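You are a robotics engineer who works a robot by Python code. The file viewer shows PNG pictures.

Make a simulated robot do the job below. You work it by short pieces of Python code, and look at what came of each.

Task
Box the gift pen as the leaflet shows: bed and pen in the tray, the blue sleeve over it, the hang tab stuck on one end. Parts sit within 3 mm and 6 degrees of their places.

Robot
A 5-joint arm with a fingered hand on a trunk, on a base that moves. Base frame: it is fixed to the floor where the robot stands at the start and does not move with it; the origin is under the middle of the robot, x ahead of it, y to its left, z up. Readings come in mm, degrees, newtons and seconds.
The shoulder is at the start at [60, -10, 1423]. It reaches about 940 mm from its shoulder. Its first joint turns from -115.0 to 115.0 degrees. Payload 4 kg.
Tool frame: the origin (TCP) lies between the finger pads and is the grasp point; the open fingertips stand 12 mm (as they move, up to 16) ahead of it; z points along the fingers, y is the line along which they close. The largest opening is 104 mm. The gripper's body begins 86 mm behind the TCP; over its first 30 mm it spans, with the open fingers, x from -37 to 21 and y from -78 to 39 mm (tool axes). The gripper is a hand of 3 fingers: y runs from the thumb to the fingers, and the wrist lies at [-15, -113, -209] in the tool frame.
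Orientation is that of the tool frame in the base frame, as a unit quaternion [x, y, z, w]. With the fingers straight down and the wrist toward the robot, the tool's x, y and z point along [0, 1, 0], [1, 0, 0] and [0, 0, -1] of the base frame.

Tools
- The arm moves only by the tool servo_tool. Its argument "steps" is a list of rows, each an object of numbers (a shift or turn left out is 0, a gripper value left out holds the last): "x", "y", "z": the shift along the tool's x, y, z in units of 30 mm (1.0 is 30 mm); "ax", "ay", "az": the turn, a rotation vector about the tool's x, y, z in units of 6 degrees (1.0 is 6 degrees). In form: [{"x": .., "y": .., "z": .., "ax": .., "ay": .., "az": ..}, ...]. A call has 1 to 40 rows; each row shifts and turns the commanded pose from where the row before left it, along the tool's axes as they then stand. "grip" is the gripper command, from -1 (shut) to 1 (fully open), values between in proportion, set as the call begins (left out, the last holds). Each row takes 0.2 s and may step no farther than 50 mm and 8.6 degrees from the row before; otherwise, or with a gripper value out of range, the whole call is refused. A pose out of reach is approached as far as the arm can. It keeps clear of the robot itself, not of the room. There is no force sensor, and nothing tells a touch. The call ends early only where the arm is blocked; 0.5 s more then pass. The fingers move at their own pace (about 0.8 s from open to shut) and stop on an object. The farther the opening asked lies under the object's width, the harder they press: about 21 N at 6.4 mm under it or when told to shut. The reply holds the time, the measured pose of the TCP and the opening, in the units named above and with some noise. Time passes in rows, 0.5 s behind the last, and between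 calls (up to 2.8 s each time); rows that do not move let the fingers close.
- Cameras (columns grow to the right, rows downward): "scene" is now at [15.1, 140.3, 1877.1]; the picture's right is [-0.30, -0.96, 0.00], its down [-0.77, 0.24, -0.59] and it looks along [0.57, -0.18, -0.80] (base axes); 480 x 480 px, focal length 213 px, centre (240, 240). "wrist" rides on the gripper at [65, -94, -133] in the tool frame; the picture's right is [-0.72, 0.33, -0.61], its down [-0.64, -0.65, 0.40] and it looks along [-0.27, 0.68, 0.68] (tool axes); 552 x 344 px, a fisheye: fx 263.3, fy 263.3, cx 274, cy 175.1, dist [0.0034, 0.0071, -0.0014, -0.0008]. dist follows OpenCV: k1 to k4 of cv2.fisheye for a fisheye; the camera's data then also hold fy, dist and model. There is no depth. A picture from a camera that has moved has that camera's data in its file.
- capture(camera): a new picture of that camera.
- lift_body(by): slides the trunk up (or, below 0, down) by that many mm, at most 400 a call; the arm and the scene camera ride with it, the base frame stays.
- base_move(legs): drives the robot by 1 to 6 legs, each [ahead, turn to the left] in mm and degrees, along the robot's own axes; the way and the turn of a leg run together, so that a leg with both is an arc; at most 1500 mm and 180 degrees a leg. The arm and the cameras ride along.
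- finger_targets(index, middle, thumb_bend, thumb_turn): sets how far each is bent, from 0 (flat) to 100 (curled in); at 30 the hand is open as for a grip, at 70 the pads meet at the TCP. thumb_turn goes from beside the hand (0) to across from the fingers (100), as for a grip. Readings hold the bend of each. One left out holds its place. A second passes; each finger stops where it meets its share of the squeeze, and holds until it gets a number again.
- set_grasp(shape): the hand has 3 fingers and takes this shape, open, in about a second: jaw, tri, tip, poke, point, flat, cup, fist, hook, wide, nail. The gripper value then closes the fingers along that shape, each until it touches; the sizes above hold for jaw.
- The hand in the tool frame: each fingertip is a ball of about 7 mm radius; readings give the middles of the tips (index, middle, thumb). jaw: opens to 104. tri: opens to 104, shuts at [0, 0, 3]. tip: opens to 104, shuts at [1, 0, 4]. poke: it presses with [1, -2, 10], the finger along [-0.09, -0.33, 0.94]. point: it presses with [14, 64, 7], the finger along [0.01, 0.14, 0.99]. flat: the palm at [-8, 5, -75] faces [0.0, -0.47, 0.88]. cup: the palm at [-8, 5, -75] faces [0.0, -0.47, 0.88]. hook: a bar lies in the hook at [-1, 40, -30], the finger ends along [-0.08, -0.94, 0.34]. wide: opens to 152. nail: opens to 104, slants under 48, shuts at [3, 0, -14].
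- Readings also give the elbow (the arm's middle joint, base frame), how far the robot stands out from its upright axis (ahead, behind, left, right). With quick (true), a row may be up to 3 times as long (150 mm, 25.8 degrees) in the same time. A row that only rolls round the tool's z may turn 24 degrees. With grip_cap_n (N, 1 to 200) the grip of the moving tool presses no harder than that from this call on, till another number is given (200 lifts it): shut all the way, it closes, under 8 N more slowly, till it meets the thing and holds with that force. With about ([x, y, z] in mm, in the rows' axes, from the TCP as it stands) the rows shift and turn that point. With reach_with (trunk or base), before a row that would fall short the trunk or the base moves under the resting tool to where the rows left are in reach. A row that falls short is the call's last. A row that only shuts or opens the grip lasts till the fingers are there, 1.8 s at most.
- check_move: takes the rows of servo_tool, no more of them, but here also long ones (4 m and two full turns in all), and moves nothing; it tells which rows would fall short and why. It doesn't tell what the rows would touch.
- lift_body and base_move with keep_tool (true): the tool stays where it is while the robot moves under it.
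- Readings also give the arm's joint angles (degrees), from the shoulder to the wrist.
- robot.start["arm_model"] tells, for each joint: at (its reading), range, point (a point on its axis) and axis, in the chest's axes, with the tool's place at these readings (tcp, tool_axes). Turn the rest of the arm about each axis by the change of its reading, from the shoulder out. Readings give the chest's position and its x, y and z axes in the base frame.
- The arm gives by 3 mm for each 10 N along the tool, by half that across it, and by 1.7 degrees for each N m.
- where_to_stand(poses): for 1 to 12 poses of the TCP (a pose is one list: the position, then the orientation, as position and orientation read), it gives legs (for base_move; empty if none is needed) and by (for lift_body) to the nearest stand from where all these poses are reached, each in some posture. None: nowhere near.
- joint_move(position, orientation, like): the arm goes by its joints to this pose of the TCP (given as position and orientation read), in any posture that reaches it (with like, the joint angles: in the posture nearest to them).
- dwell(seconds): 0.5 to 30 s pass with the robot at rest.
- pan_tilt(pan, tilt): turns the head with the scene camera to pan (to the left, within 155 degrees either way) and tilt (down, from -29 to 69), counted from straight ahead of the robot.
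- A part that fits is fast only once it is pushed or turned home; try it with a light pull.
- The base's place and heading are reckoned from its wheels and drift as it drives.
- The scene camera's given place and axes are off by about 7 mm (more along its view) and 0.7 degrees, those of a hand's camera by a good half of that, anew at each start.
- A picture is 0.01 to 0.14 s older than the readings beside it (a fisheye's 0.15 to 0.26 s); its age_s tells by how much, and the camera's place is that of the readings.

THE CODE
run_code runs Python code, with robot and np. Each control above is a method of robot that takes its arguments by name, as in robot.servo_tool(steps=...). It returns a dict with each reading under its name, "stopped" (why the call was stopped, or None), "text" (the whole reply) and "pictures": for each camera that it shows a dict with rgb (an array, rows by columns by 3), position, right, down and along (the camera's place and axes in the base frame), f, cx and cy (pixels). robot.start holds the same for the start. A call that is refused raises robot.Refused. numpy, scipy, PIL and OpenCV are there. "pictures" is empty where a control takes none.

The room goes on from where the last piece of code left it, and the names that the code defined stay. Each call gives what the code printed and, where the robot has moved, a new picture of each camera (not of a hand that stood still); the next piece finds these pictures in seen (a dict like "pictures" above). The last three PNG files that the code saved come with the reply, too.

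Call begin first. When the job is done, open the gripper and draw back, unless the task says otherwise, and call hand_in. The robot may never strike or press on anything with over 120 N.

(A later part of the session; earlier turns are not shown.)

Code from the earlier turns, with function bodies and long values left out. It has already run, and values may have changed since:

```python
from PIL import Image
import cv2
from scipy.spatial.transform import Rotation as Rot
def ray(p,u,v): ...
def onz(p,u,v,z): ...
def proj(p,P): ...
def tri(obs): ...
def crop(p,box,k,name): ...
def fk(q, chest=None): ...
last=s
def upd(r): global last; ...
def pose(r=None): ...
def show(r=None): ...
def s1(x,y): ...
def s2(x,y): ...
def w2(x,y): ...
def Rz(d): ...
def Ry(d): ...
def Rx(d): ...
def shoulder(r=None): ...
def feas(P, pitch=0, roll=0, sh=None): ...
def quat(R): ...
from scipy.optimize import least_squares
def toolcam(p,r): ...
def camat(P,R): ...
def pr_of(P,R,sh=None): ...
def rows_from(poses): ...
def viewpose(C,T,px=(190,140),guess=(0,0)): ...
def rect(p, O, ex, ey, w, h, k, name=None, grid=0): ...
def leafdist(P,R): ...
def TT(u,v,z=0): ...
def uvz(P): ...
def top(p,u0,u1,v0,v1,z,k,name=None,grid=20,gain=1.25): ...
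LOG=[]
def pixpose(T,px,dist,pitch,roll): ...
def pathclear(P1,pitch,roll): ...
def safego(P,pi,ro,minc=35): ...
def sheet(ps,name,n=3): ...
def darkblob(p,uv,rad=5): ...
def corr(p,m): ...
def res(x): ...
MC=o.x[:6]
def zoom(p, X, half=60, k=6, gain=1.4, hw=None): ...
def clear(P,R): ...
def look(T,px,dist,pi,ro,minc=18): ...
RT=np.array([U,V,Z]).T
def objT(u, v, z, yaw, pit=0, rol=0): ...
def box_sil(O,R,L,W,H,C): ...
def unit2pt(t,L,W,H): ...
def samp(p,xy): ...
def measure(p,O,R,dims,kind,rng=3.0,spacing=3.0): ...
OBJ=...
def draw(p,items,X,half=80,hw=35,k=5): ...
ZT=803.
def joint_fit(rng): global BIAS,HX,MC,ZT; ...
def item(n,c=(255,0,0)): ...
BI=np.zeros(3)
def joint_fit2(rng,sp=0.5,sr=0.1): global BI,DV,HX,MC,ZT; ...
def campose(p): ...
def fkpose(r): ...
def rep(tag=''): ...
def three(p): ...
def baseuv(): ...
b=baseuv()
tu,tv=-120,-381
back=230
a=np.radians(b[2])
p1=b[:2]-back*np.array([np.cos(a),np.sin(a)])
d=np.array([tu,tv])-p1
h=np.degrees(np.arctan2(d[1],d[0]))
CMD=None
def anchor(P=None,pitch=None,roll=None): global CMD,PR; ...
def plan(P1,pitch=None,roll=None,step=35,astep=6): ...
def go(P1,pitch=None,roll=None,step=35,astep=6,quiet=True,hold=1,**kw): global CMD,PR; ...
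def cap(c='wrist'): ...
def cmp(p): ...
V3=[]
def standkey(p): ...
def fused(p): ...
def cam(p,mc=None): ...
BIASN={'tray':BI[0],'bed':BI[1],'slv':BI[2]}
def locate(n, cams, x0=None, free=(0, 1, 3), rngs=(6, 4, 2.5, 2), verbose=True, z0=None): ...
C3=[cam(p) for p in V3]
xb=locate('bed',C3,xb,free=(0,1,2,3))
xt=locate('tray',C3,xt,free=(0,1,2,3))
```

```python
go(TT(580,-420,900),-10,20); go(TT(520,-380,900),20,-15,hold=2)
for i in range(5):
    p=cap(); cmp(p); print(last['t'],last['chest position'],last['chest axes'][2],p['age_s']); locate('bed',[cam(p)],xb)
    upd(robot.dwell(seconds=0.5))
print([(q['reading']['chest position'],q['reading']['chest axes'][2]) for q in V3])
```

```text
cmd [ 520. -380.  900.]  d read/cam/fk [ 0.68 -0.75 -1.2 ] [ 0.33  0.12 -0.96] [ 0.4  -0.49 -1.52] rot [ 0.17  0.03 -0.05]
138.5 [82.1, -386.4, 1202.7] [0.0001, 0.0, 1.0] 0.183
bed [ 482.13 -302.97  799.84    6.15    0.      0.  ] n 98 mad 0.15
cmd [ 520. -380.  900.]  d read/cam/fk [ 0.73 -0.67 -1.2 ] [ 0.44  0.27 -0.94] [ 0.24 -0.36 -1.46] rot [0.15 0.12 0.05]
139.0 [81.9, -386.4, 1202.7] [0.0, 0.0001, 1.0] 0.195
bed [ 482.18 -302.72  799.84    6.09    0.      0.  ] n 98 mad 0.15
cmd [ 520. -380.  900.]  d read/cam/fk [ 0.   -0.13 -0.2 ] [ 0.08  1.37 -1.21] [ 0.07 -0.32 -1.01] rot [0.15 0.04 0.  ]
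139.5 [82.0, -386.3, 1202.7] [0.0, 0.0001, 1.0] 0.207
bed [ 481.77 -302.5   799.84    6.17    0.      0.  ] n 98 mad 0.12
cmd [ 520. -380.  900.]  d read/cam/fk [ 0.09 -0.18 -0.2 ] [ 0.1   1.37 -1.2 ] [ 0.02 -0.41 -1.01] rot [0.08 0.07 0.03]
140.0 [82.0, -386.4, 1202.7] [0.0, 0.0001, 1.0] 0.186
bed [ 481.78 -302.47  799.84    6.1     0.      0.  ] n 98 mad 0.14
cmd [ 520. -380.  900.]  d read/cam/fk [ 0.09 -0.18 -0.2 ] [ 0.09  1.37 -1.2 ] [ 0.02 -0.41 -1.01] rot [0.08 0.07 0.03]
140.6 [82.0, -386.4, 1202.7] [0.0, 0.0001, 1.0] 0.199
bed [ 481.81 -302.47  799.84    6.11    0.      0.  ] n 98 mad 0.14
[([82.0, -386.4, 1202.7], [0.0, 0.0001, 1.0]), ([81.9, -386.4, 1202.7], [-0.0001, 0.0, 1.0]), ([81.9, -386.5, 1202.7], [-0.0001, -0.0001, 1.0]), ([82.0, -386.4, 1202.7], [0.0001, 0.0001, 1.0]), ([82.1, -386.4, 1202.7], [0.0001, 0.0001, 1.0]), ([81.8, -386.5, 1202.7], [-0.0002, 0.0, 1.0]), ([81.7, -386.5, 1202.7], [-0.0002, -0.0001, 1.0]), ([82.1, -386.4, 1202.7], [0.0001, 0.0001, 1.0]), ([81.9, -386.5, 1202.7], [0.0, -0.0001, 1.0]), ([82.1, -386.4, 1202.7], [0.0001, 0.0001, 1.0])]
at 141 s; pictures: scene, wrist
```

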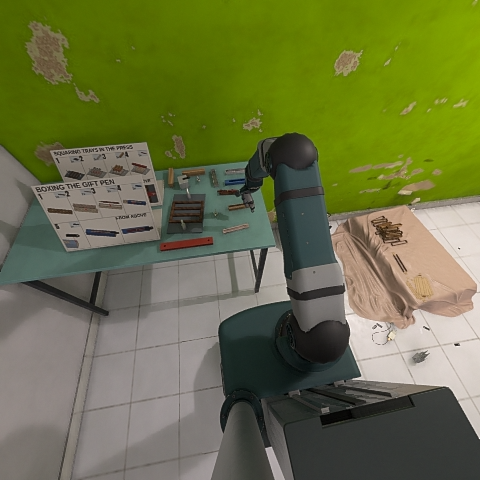

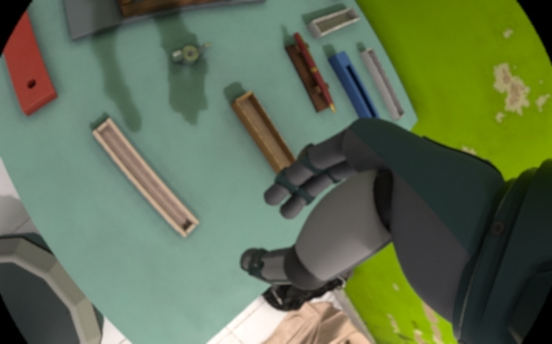

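```python
xb=locate('bed',[C3[i] for i in (0,1,2,3,4,9)],xb); xt=locate('tray',[C3[i] for i in (0,1,2,3,4,5,7,9)],xt)
def yawof(R): x=RT.T@R[:,0]; return np.degrees(np.arctan2(-x[0],x[1]))
print('tool yaw at bed',yawof(feas(TT(*xb[:3]))),'at tray',yawof(feas(TT(*xt[:3]))))
go(TT(xb[0],xb[1],850),0,0,hold=2)
p=cap(); c=cam(p); locate('bed',[c],xb)
def tipsview(p,name='a.png',box=(200,150,340,300),k=7,items=()):
    c=cam(p); P,R=fused(p)
    im=np.ascontiguousarray(np.clip(np.array(Image.fromarray(p['rgb']).crop(box).resize(((box[2]-box[0])*k,(box[3]-box[1])*k),Image.BICUBIC))*1.6,0,255).astype(np.uint8))
    def px(X): uv=proj(c,X); return (int((uv[0]-box[0]+.5)*k),int((uv[1]-box[1]+.5)*k))
    for t in p['reading']['fingertips']:
        X=P+R@np.array(t); cv2.circle(im,px(X),int(7/np.linalg.norm(X-c['position'])*263*k),(255,255,0),1)
    cv2.circle(im,px(P),3,(255,0,255),-1)
    for O,Ro,dims,colr in items:
        for a in range(3):
            b,d=[i for i in range(3) if i!=a]
            for sb in (0,1):
                for sd in (0,1):
                    pts=[]
                    for t in np.linspace(0,1,12):
                        A=np.zeros(3);A[a]=t;A[b]=sb;A[d]=sd; pts.append(px(O+Ro@unit2pt(A,*dims)))
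                    cv2.polylines(im,[np.array(pts)],False,colr,1,cv2.LINE_AA)
    if name: Image.fromarray(im).save(name)
    return im
tipsview(p); print(last['fingertips'])
```

```text
bed [ 483.42 -303.1   799.84    6.18    0.      0.  ] n 506 mad 0.35
tray [ 614.18 -356.1   799.84    0.82    0.      0.  ] n 656 mad 0.33
tool yaw at bed 6.117282418819744 at tray 0.4711950717487363
bed [ 482.2  -300.56  799.84    6.26    0.      0.  ] n 75 mad 0.09
[[5.6, 26.1, 4.2], [-10.8, 25.2, 3.8], [0.3, -26.3, 2.6]]
at 143 s; pictures: scene, wrist, a.png
```

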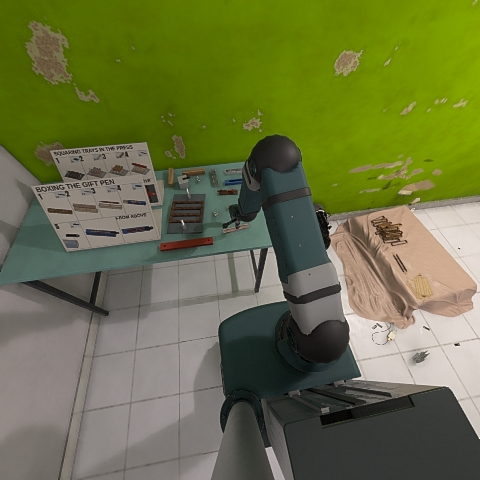

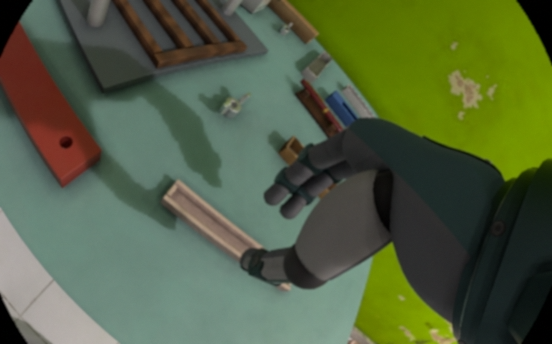

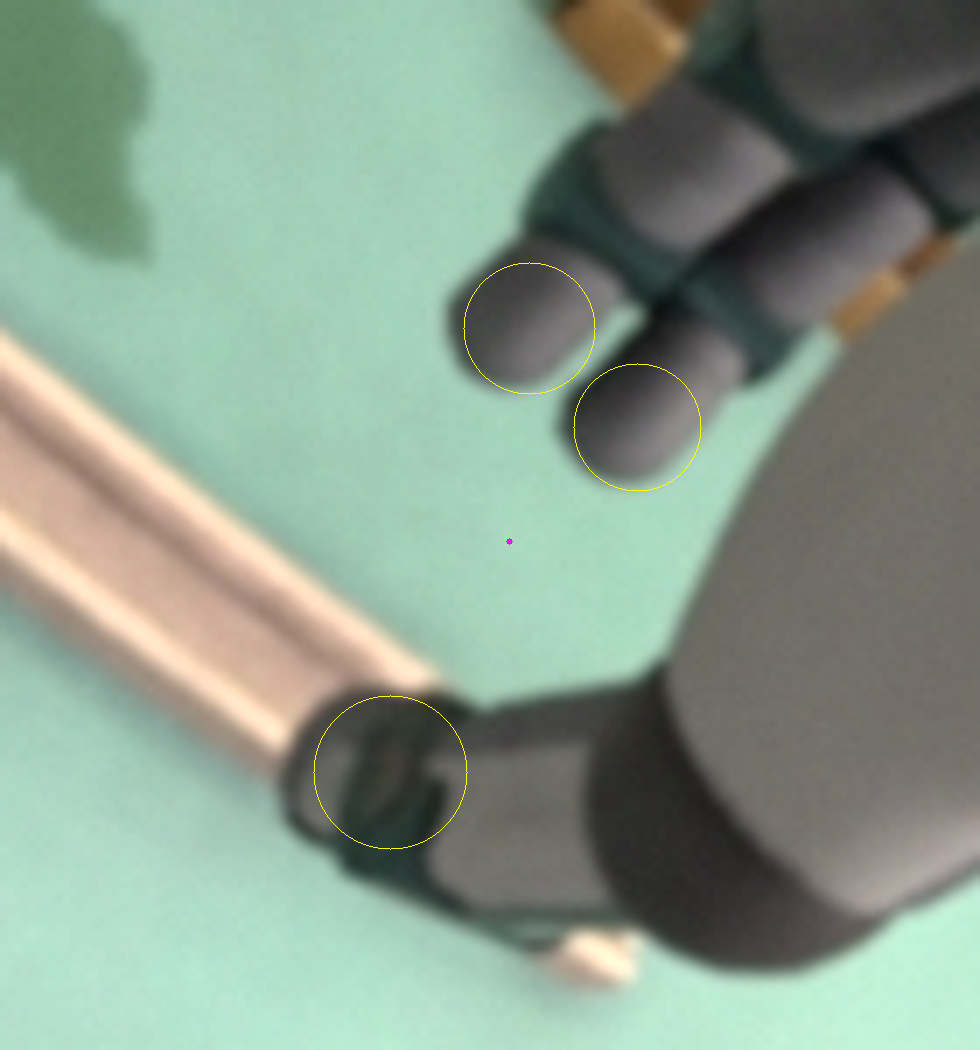

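```python
go(TT(548,-400,850),0,0,grip=-0.55); go(TT(548,-400,818),step=10,hold=2)
TP=[]
for z in (818,816,814,813,812,811,810,809,808):
    go(TT(548,-400,z),hold=1); p=cap(); TP.append(p); c=cam(p)
    x=locate('tray',[c],xt,free=(0,1,2,3),verbose=False,rngs=(4,2.5,2))
    print(z,'fused',uvz(fused(p)[0]),'tray',x[:4],'tips z',[t[2] for t in last['fingertips']],last['finger_gap'])
go(TT(548,-400,850),step=15)
Image.fromarray(np.hstack([tipsview(TP[i],None,(180,150,330,300),3) for i in (0,3,5,8)])).save('a.png')
```

```text
818 fused [ 548.57 -399.4   817.44] tray [ 613.24 -355.2   800.29    0.91] tips z [4.4, 4.3, 3.5] 22.2
816 fused [ 549.08 -399.66  815.26] tray [ 613.25 -355.66  800.21    0.64] tips z [4.4, 4.3, 3.5] 22.2
814 fused [ 549.05 -399.61  812.89] tray [ 612.98 -355.74  798.84    0.47] tips z [4.4, 4.3, 3.5] 22.2
813 fused [ 548.89 -399.68  812.29] tray [ 613.04 -355.77  799.33    0.65] tips z [3.7, 4.3, 3.5] 22.2
812 fused [ 548.92 -399.66  812.25] tray [ 612.57 -355.93  800.2     0.73] tips z [3.7, 4.3, 3.5] 22.4
811 fused [ 548.33 -399.93  812.27] tray [ 612.17 -355.94  800.36    0.64] tips z [4.5, 4.3, 3.5] 24.2
810 fused [ 548.34 -399.5   812.03] tray [ 612.46 -355.34  799.62    0.68] tips z [4.5, 4.3, 3.5] 22.1
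809 fused [ 549.67 -399.75  811.67] tray [ 613.08 -356.13  799.96    0.55] tips z [4.7, 4.3, 3.5] 24.6
808 fused [ 549.74 -399.77  811.66] tray [ 612.61 -356.09  799.88    0.58] tips z [4.7, 4.5, 3.5] 24.3
at 152 s; pictures: scene, wrist, a.png
```

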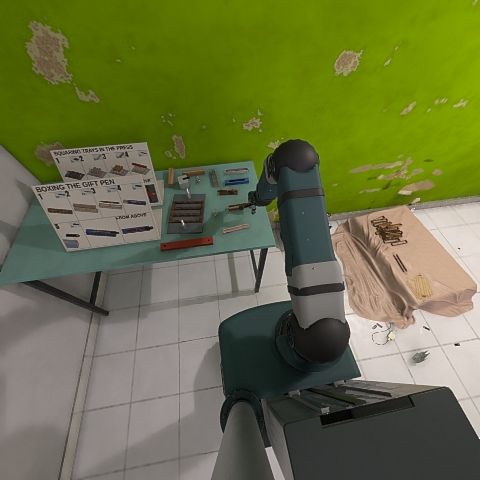

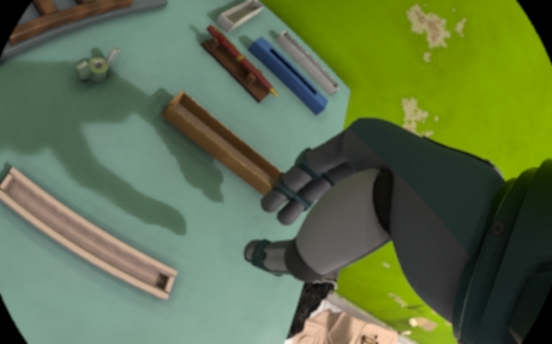

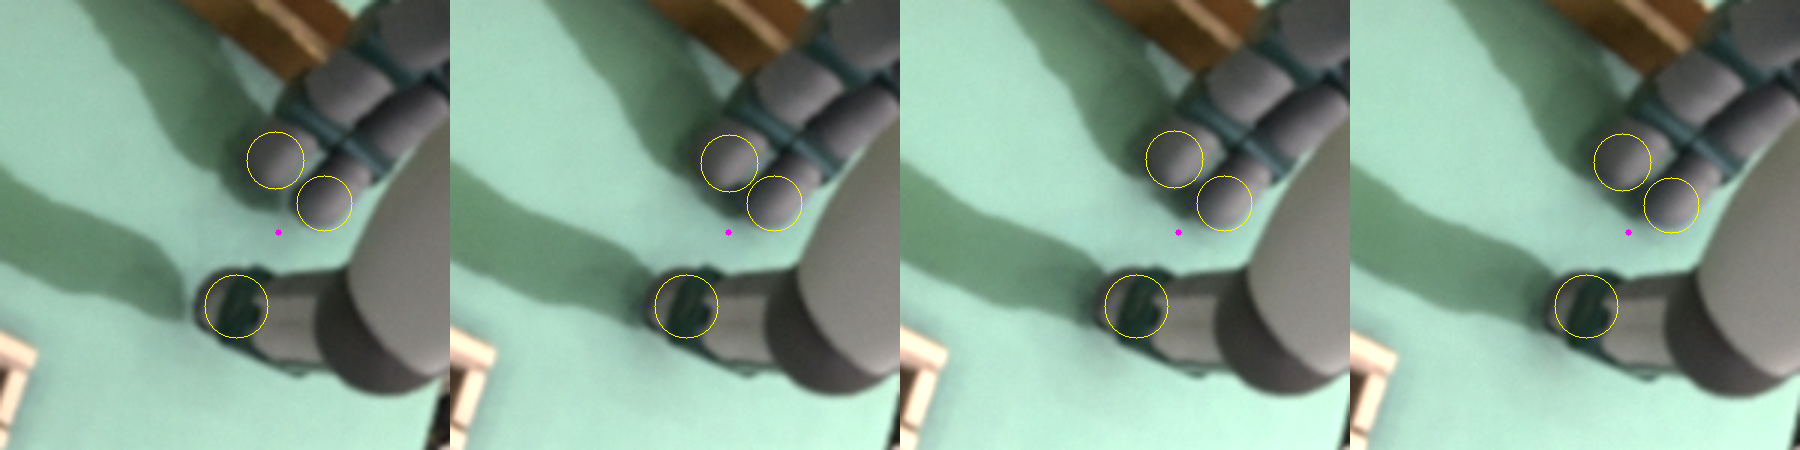

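```python
ZTOUCH=812.3
go(TT(483,-303,850),0,0,grip=-0.3); go(TT(483,-303,825),step=12); go(TT(483,-303,815),step=5,hold=2)
p=cap(); c=cam(p); x=locate('bed',[c],xb); print(uvz(fused(p)[0]))
def inhand(p,x):
    P,R=fused(p); O,Ro=objT(*x); return R.T@(O-P),R.T@Ro
print(inhand(p,x)[0])
tipsview(p,box=(130,110,350,310),k=5,items=[(*objT(*x),OBJ['bed']['d'],(255,0,0))]);
```

```text
bed [ 423.49 -270.6   799.84  176.5     0.      0.  ] n 2 mad 0.00
[ 483.99 -302.99  815.21]
[ 38.71 -56.63  15.5 ]
at 155 s; pictures: scene, wrist, a.png
```

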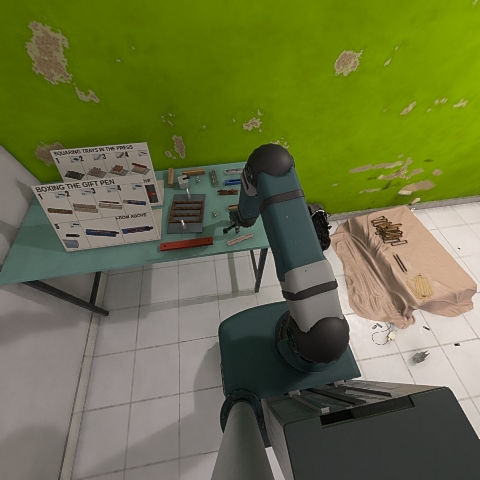

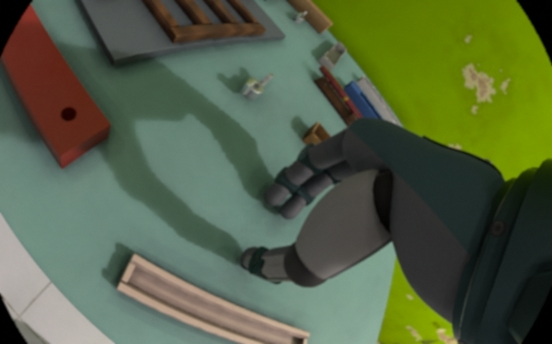

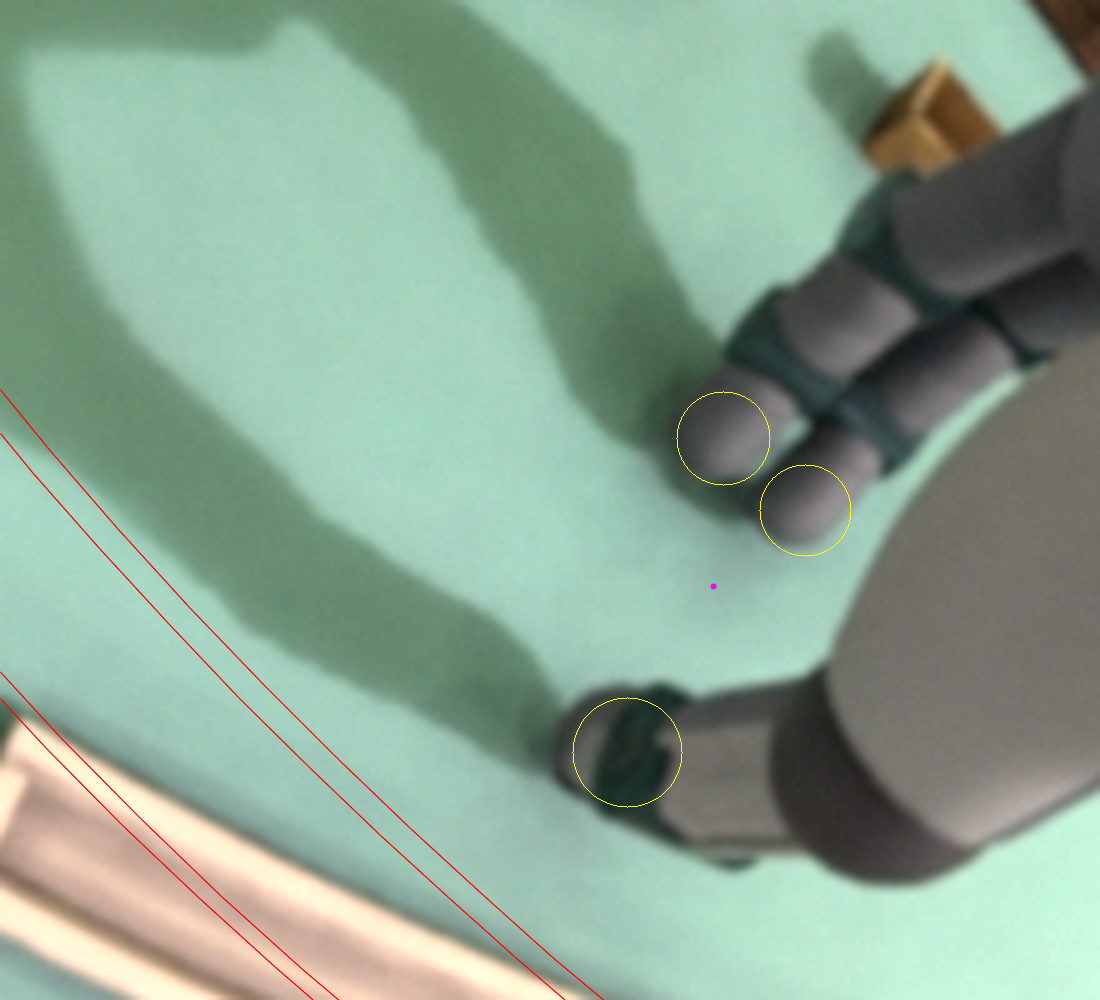

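```python
print('before:',end=' '); locate('bed',[cam(TP[-1])],xb,rngs=(4,2))
print(last['text'])
go(TT(483,-303,880),step=15); go(TT(430,-400,900),hold=2)
p=cap(); c=cam(p)
top(c,360,860,-490,-140,808,2.4,'a.png',grid=20);
```

```text
before: bed [ 482.63 -302.31  799.84    6.29    0.      0.  ] n 146 mad 0.53
t: 155.0
position: [571.3, -21.4, 815.8]
orientation: [0.453, 0.892, -0.001, 0.001]
finger_gap: 35.6
shape: jaw
bend: [56.0, 56.0, 57.0, 100.0]
fingertips: [[5.8, 25.2, 4.6], [-11.2, 24.4, 3.9], [0.4, -26.4, 2.8]]
joint angles: [-7.2, 57.2, 0.0, 107.1, 0.0, -21.1, 0.0]
elbow: [383.5, -178.5, 1358.1]
joints allow a turn about the tool's z of: [0.0, 0.0]
trunk travel left (down, up): [-716.0, 274.0]
robot x, y, heading: [81.1, -386.0, 29.0]
stands out: [668.0, 286.0, 326.0, 326.0]
chest position: [82.1, -386.1, 1203.3]
chest axes: [[0.8753, 0.4835, 0.0], [-0.4835, 0.8753, -0.0001], [0.0, 0.0001, 1.0]]
head pan, tilt: [-9.9, 58.0]
at 158 s; pictures: scene, wrist, a.png
```

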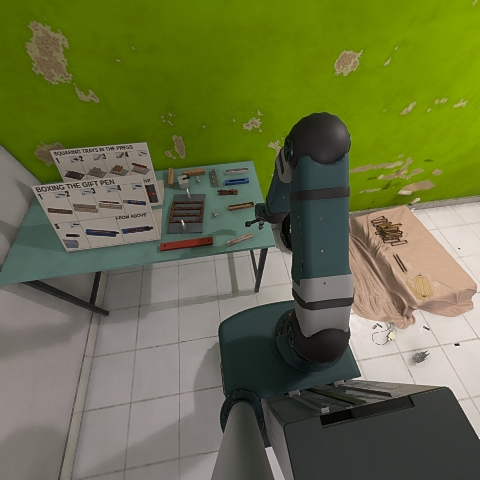

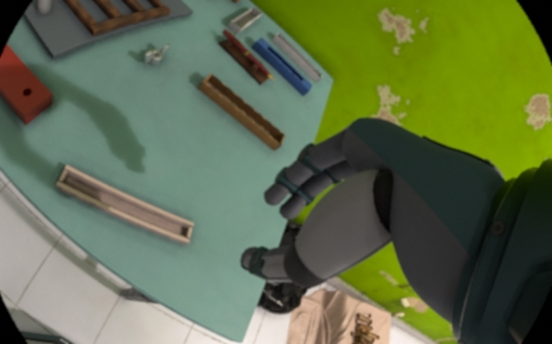

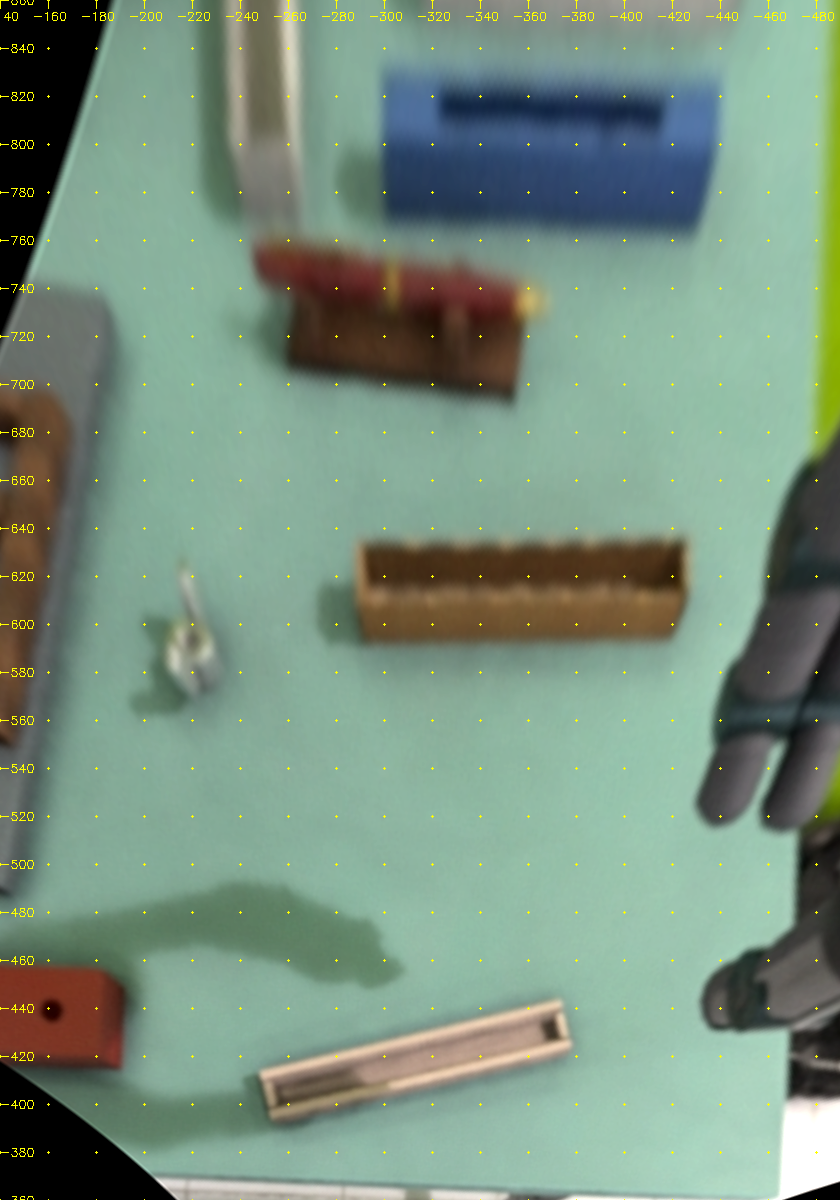

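```python
xb=locate('bed',[c],[418,-313,ZT,13,0,0]); xt=locate('tray',[c],xt)
def opt(x,a,b,z=0):   # point in the object's frame: a along its length (left), b away from the robot
    O,R=objT(*x); return O+R@np.array([a,-b,z])
def tcp_for(X,t,pitch=0,roll=0):  # TCP so that tool point t lies at X
    P=np.array(X,float)
    for i in range(8): P=np.asarray(X)-feas(P,pitch,roll)@np.asarray(t,float)
    return P
th=np.array([0.3,-26.3,0])
A=tcp_for(opt(xb,54,-10.4-7.5-6),th); print(uvz(A))
A[2]=850; go(A,0,0,hold=2)
p=cap(); c=cam(p); x=locate('bed',[c],xb)
tipsview(p,box=(130,130,380,340),k=4,items=[(*objT(*x),OBJ['bed']['d'],(255,0,0))]);
```

```text
bed [ 418.65 -313.26  799.84   13.43    0.      0.  ] n 98 mad 0.07
tray [ 613.87 -356.45  799.84    0.72    0.      0.  ] n 66 mad 0.15
[ 408.65 -261.11  799.84]
bed [ 418.72 -313.16  799.84   13.34    0.      0.  ] n 57 mad 0.19
at 160 s; pictures: scene, wrist, a.png
```

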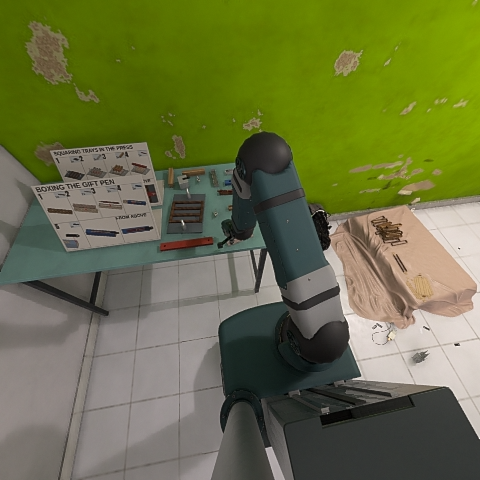

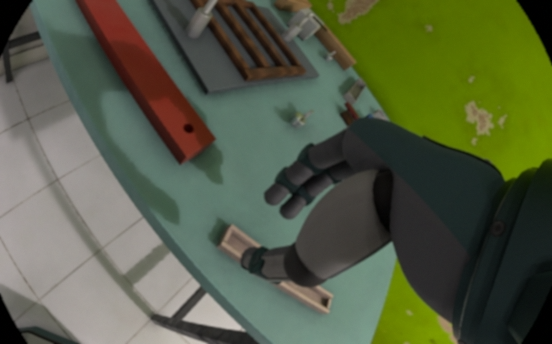

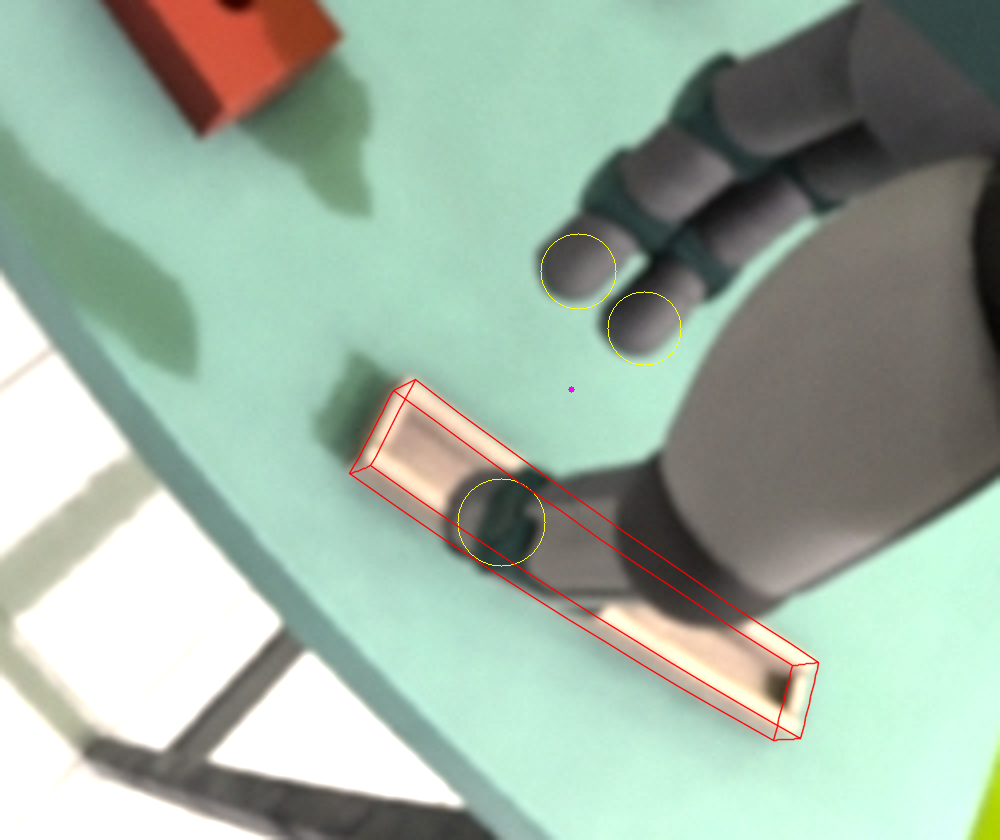

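```python
A[2]=825; go(A,step=10); A[2]=813.3; go(A,step=4,hold=2)
p0=cap()
dirn=-objT(*xb)[1][:,1]
go(A+dirn*16,step=2.5,hold=2); p1=cap()
go(A+dirn*11,step=5); go(A+dirn*11+[0,0,40],step=12); go(TT(425,-350,860),hold=2)
p=cap(); c=cam(p); xb=locate('bed',[c],[422,-313,ZT,8,0,0],rngs=(12,8,6,4,2)); print('tool yaw',yawof(feas(TT(*xb[:3]))))
sheet([p0,p1],'a.png',2)
```

```text
bed [ 425.86 -311.89  799.84    8.68    0.      0.  ] n 100 mad 0.12
tool yaw 5.807838853950792
at 167 s; pictures: scene, wrist, a.png
```

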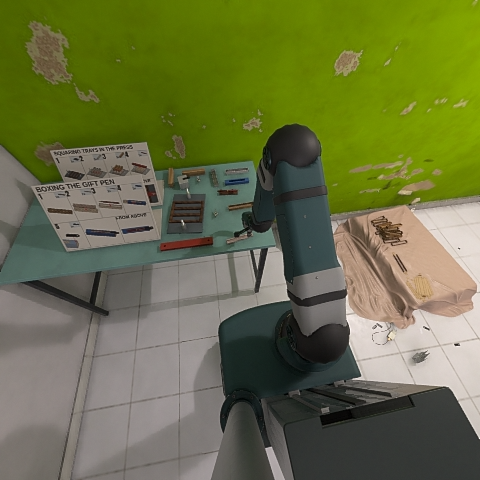

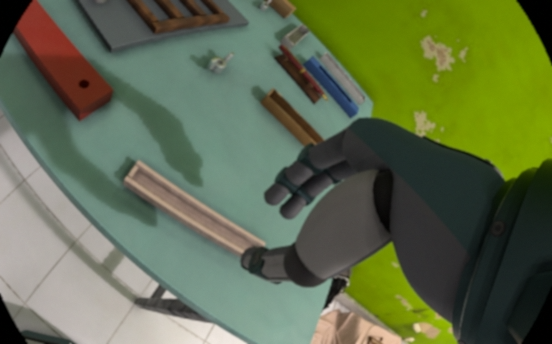

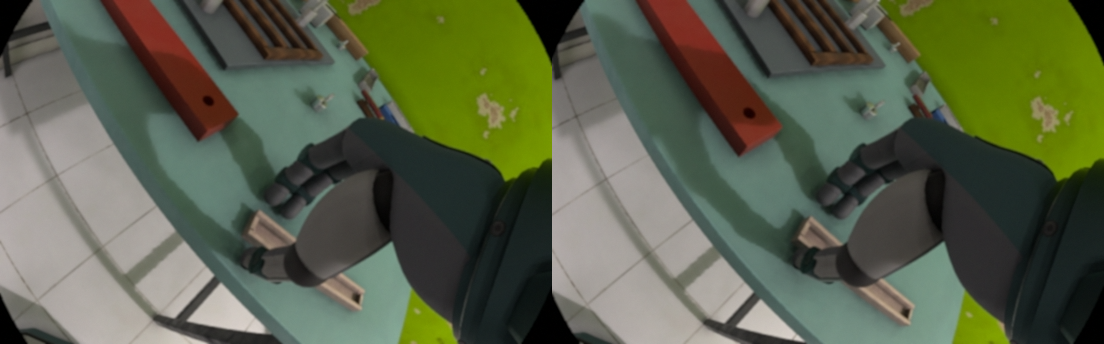

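```python
A=tcp_for(opt(xb,54,-10.4-7.5-6),th); dirn=-objT(*xb)[1][:,1]
A[2]=850; go(A); A[2]=825; go(A,step=10); A[2]=813.3; go(A,step=4)
go(A+dirn*10.8,step=2.5,hold=2)
go(A+dirn*6,step=5); go(A+dirn*6+[0,0,40],step=12); go(TT(428,-350,860),hold=2)
p=cap(); c=cam(p); xb=locate('bed',[c],[430,-312,ZT,6,0,0],rngs=(12,8,6,4,2)); print('tool yaw',yawof(feas(TT(*xb[:3]))))
```

```text
bed [ 430.63 -311.33  799.84    5.39    0.      0.  ] n 102 mad 0.12
tool yaw 5.816001461659945
at 175 s; pictures: scene, wrist
```

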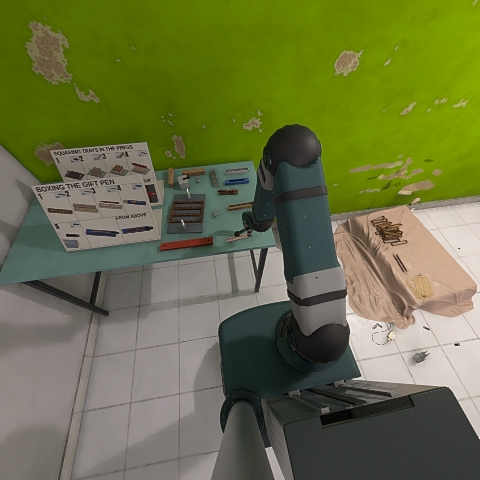

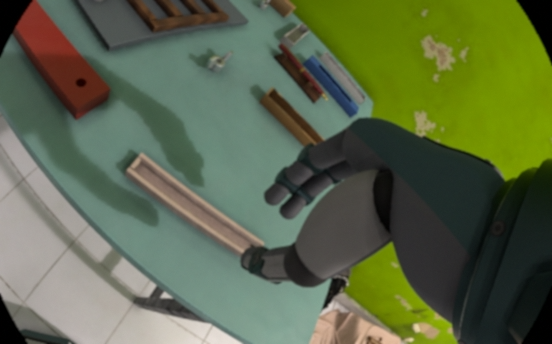

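```python
G=TT(xb[0],xb[1],850); go(G); G[2]=826; go(G,step=10,hold=2)
p=cap(); x=locate('bed',[cam(p)],xb); print(inhand(p,x)[0])
if np.linalg.norm(x[:2]-xb[:2])<4:
    G[2]=812.9; go(G,step=4,hold=2)
    p0=cap(); x=locate('bed',[cam(p0)],xb); print(inhand(p0,x)[0],uvz(fused(p0)[0]))
    upd(robot.servo_tool(steps=[{}],grip=-1,grip_cap_n=6)); upd(robot.dwell(seconds=0.7)); print(last['finger_gap'],last['fingertips'])
    p=cap(); x=locate('bed',[cam(p)],x); print(inhand(p,x))
    tipsview(p,box=(130,110,380,320),k=4,items=[(*objT(*x),OBJ['bed']['d'],(255,0,0))]);
```

```text
bed [ 430.05 -310.4   799.84    5.44    0.      0.  ] n 74 mad 0.09
[-1.04  0.3  26.79]
bed [ 429.7  -310.16  799.84    5.45    0.      0.  ] n 72 mad 0.05
[-1.06 -1.45 13.05] [ 431.07 -308.99  812.89]
16.0 [[5.7, 15.7, 3.9], [-11.8, 15.1, 3.9], [0.2, -17.2, 3.0]]
bed [ 430.44 -309.81  799.84    2.8     0.      0.  ] n 75 mad 0.24
(array([-0.83, -0.73, 13.5 ]), array([[ 1.  ,  0.05,  0.  ],
       [ 0.05, -1.  , -0.  ],
       [ 0.  ,  0.  , -1.  ]]))
at 181 s; pictures: scene, wrist, a.png
```

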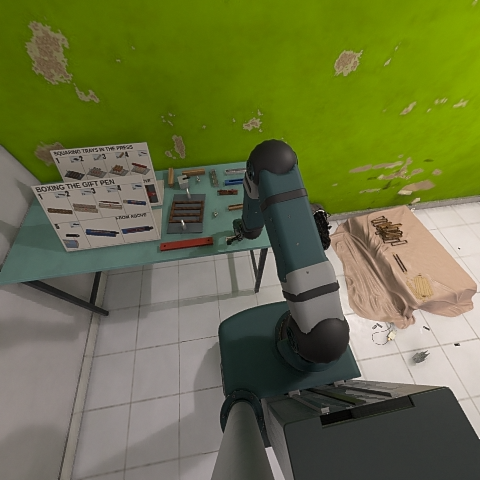

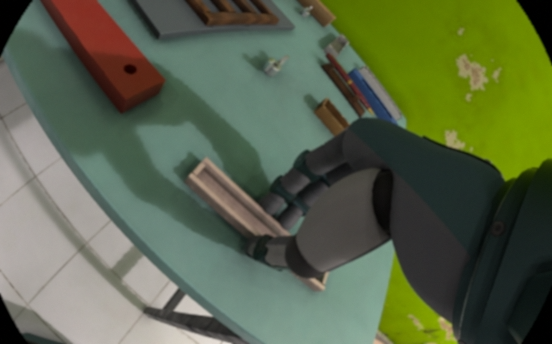

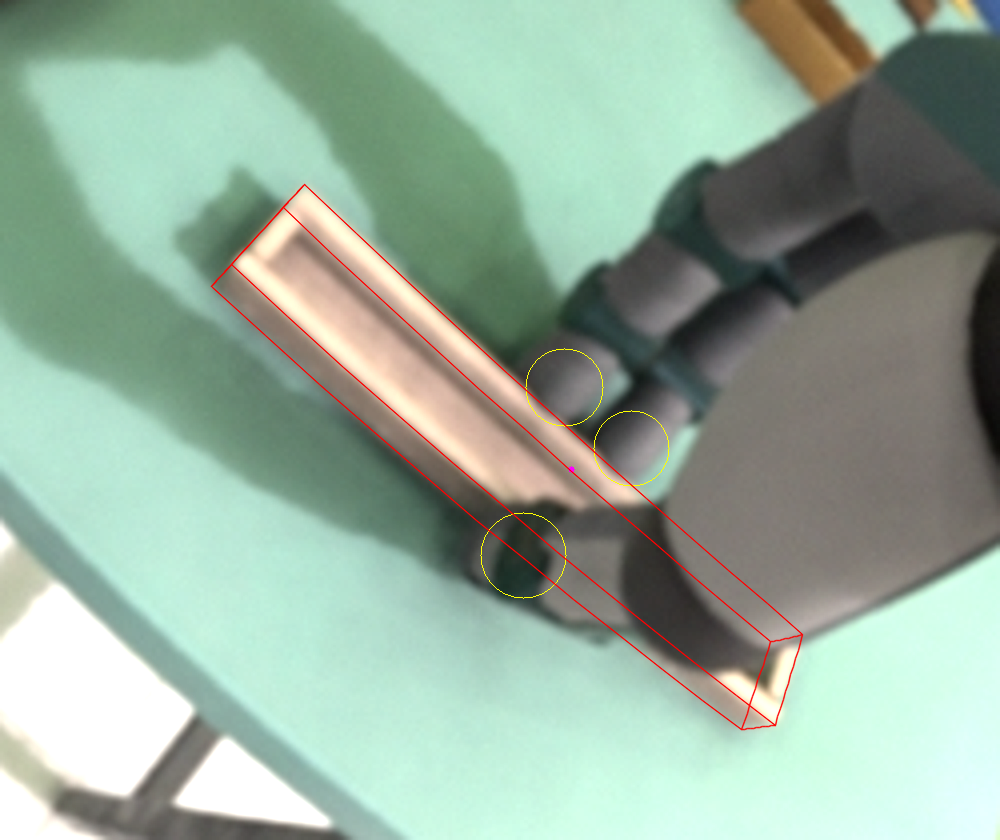

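```python
def tobase(p,h):
    P,R=fused(p); return P+R@h[0],R@h[1]
def xof(O,R):
    e=Rot.from_matrix(Rz(-90)@RT.T@R).as_euler('ZYX',degrees=True); return np.r_[uvz(O),e]
hb=inhand(p,x); pg=p
G[2]=822; go(G,step=3); G[2]=850; go(G,step=8,hold=2)
for i in range(2):
    p=cap(); x0=xof(*tobase(p,hb)); print('expect',x0)
    x=locate('bed',[cam(p)],x0); x6=locate('bed',[cam(p)],x0,free=range(6)); print(last['finger_gap'],last['fingertips'])
    upd(robot.dwell(seconds=1.5))
tipsview(p,box=(130,110,380,320),k=4,items=[(*objT(*x0),OBJ['bed']['d'],(255,0,0))]);
```

```text
expect [ 430.61 -310.99  837.22    2.68    0.     -0.07]
bed [ 430.22 -311.11  837.22    2.89    0.     -0.07] n 77 mad 0.22
bed [ 430.43 -311.11  837.51    2.62    0.59   -4.83] n 76 mad 0.06
16.2 [[5.7, 15.7, 3.9], [-10.8, 13.9, 4.0], [0.2, -17.2, 3.0]]
expect [ 430.55 -310.96  837.23    2.68    0.     -0.06]
bed [ 430.16 -311.09  837.23    2.9     0.     -0.06] n 77 mad 0.21
bed [ 430.41 -311.09  837.47    2.59    0.64   -4.85] n 75 mad 0.06
16.2 [[5.7, 15.7, 3.9], [-10.8, 13.9, 4.0], [0.2, -17.2, 3.0]]
at 186 s; pictures: scene, wrist, a.png
```

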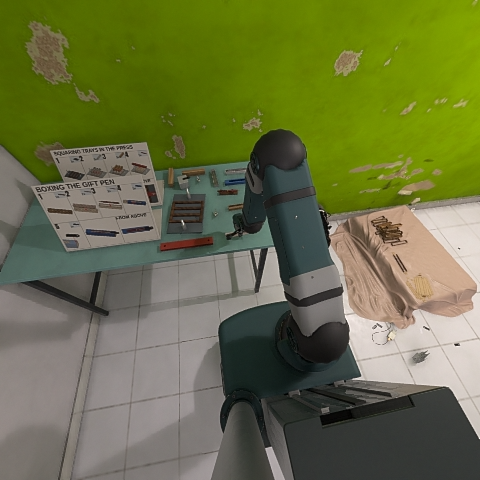

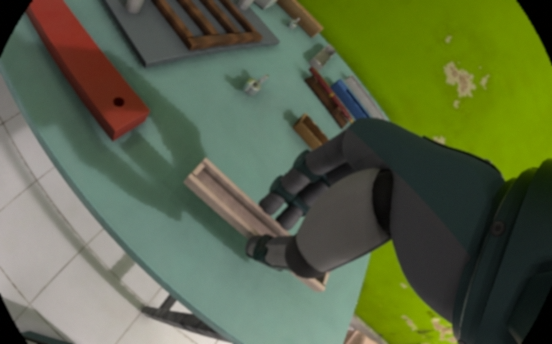

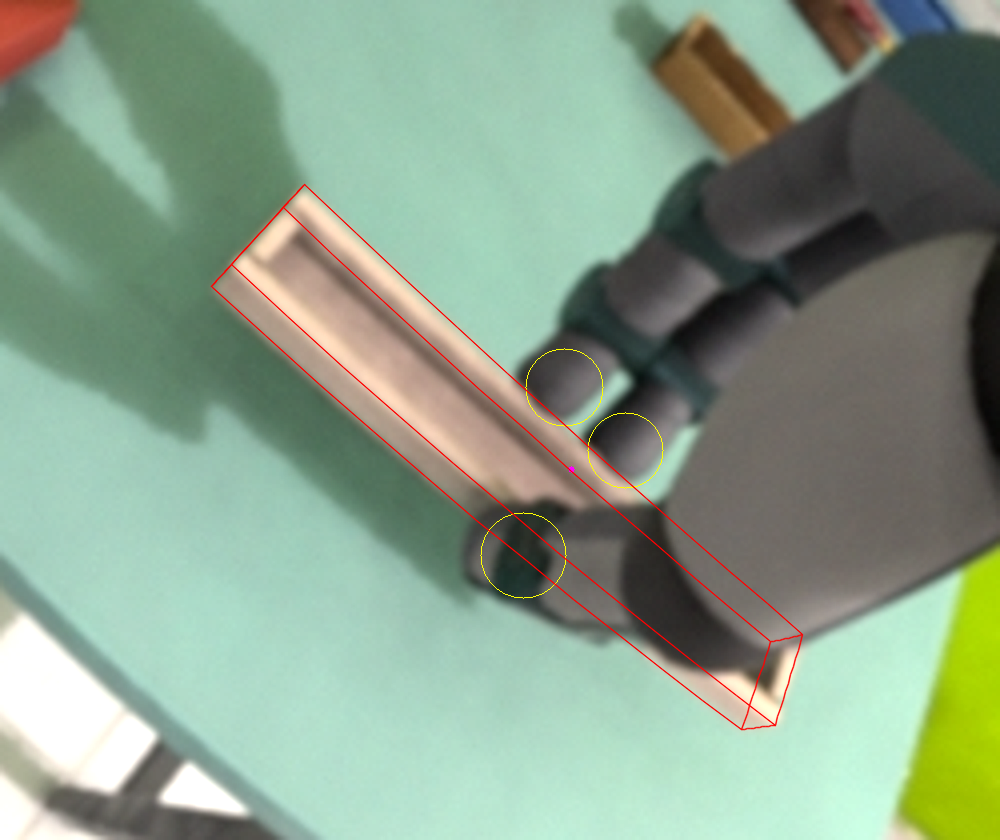

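```python
locate('bed',[cam(p0)],[429.7,-310.2,ZT,5.45,0,0],free=range(6)); locate('bed',[cam(pg)],[430.4,-309.8,ZT,2.8,0,0],free=range(6))
hb=inhand(p,x6); print(hb)
go(TT(540,-340,880),step=20)
def held_x(P,h,pitch=0,roll=0,sh=None):
    R=feas(P,pitch,roll,sh); return xof(P+R@h[0],R@h[1])
b=baseuv()
for turn in (0,-20,-30,-40,-50):
    a=np.radians(b[2]+turn); sh=TT(b[0]+60*np.cos(a),b[1]+60*np.sin(a)-1,1203)
    print(turn,uvz(sh),held_x(TT(xt[0],xt[1],830),hb,sh=sh)[3:],xt[3])
```

```text
bed [ 429.85 -310.17  799.63    5.3     0.21   -0.75] n 72 mad 0.06
bed [ 430.78 -309.82  799.88    2.93   -0.05   -4.74] n 74 mad 0.16
(array([-0.95, -0.89, 13.25]), array([[ 1.  ,  0.05,  0.02],
       [ 0.05, -0.99, -0.09],
       [ 0.01,  0.09, -1.  ]]))
0 [ -62.77 -376.88 1203.  ] [-2.66  0.81 -4.98] 0.7229186102895102
-20 [ -66.75 -397.34 1203.  ] [-0.94  0.81 -4.98] 0.7229186102895102
-30 [ -71.34 -406.74 1203.  ] [-0.17  0.81 -4.98] 0.7229186102895102
-40 [ -77.48 -415.2  1203.  ] [ 0.5   0.81 -4.98] 0.7229186102895102
-50 [ -85.01 -422.46 1203.  ] [ 1.05  0.81 -4.98] 0.7229186102895102
at 188 s; pictures: scene, wrist
```

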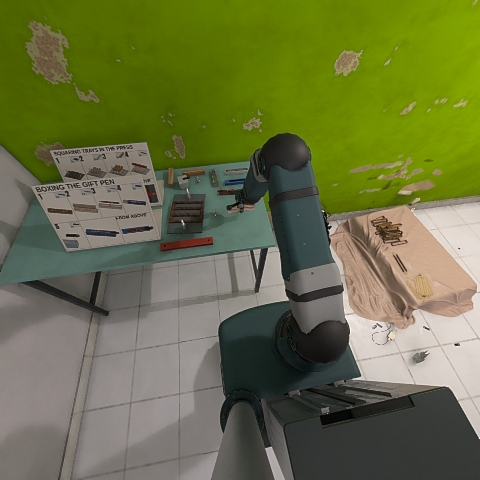

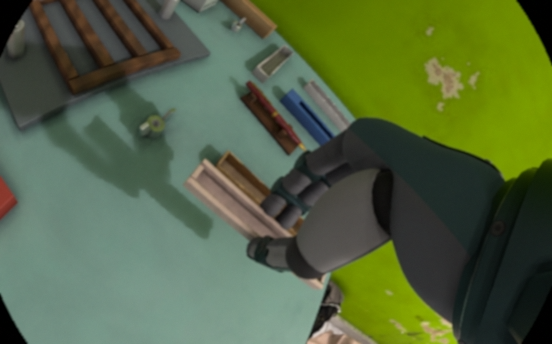

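```python
def turn_base(total,u=540,v=-340,z=900,maxstep=11):
    n=int(np.ceil(abs(total)/maxstep)); st=total/n
    for i in range(n):
        r_=np.hypot(u-baseuv()[0],v-baseuv()[1])
        go(TT(u,v-0.5*np.radians(st)*r_,z),step=25)
        r=upd(robot.base_move(legs=[[0,float(st)]]))
        if r['stopped']: print(r['stopped'])
        anchor(pitch=PR[0],roll=PR[1])
    print('base',baseuv(),'shoulder',uvz(shoulder()))
turn_base(-44,v=-320,z=890)
go(TT(560,-400,880),step=25,hold=2)
p=cap(); c=cam(p); x0=xof(*tobase(p,hb)); x=locate('bed',[c],x0,free=range(6),rngs=(3,2)); print(x0)
top(c,480,760,-470,-200,808,3,'a.png',grid=20);
```

```text
base [-121.38 -374.83  -43.4 ] shoulder [ -77.58 -416.3  1202.79]
bed [ 511.71 -412.3   928.99   -5.61    2.64   42.04] n 23 mad 0.04
[ 559.07 -401.    865.43   -3.09    0.77   -4.91]
at 203 s; pictures: scene, wrist, a.png
```

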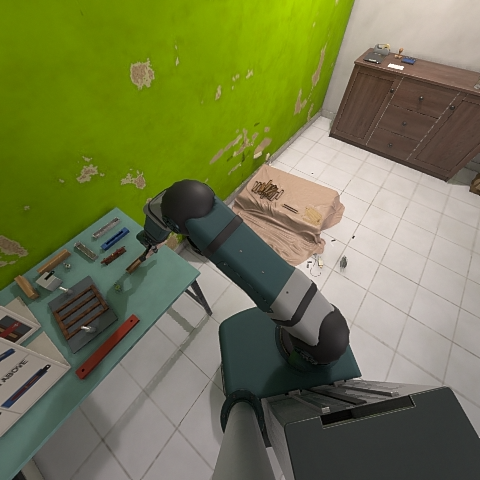

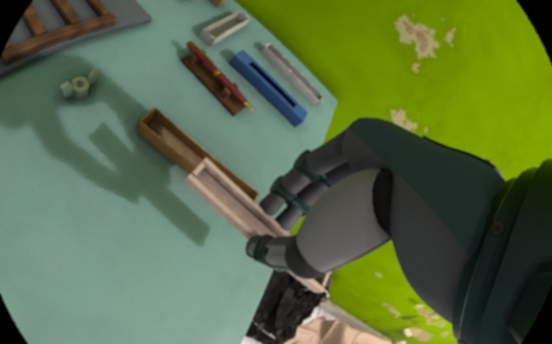

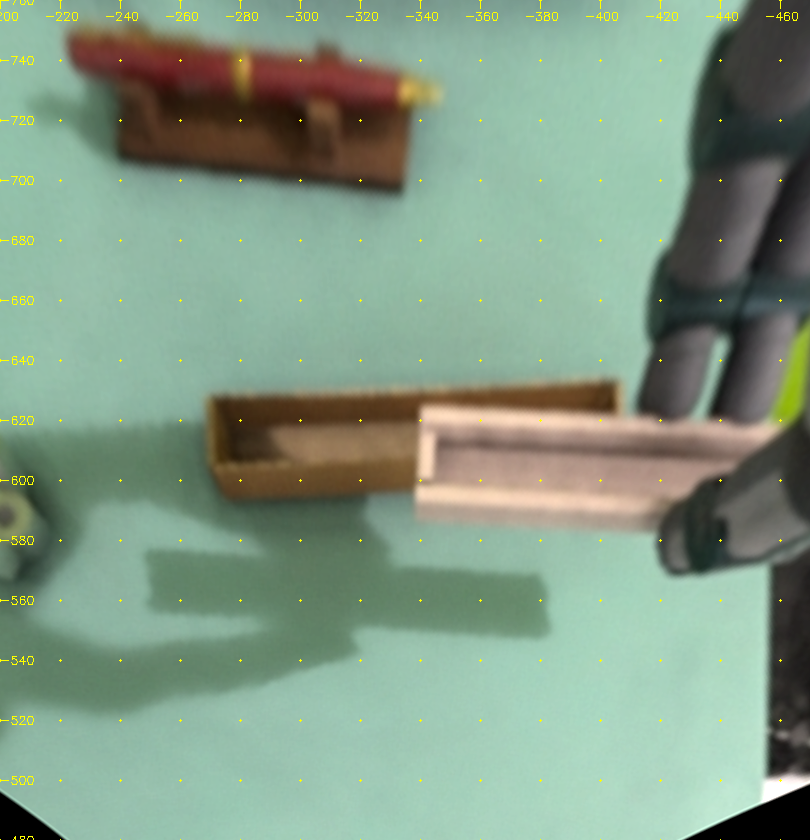

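```python
V4=[]
for P in ((530,-410,860),(555,-400,845),(575,-390,835)):
    go(TT(*P),step=20,hold=2); V4.append(cap())
xt=np.array([612,-337,ZT,2.2,0,0])
for p in V4:
    x=locate('tray',[cam(p)],xt); x0=xof(*tobase(p,hb)); xx=locate('bed',[cam(p)],x0,free=range(6),rngs=(3,2)); print('   held',x0)
xt=locate('tray',[cam(p) for p in V4],xt)
print('held yaw at tray',held_x(TT(xt[0],xt[1],830),hb))
sheet(V4,'a.png')
```

```text
tray [ 610.4  -337.83  799.84    2.16    0.      0.  ] n 98 mad 0.21
bed [ 526.34 -412.25  847.41   -4.62    1.28    0.23] n 53 mad 0.08
   held [ 528.52 -412.31  844.86   -3.94    0.87   -5.02]
tray [ 613.31 -336.98  799.84    2.37    0.      0.  ] n 82 mad 0.22
bed [ 551.05 -400.64  835.06   -2.48   -2.32   -1.53] n 39 mad 0.06
   held [ 554.55 -401.15  830.73   -3.13    0.72   -4.92]
tray [ 612.62 -336.98  799.84    2.04    0.      0.  ] n 76 mad 0.20
bed [ 572.25 -392.3   823.19   -2.95   -0.29  -16.1 ] n 41 mad 0.06
   held [ 573.53 -392.58  820.79   -2.35    0.75   -4.83]
tray [ 611.93 -337.19  799.84    0.9     0.      0.  ] n 224 mad 0.58
held yaw at tray [ 611.14 -338.21  816.75    2.18    0.81   -4.98]
at 205 s; pictures: scene, wrist, a.png
```

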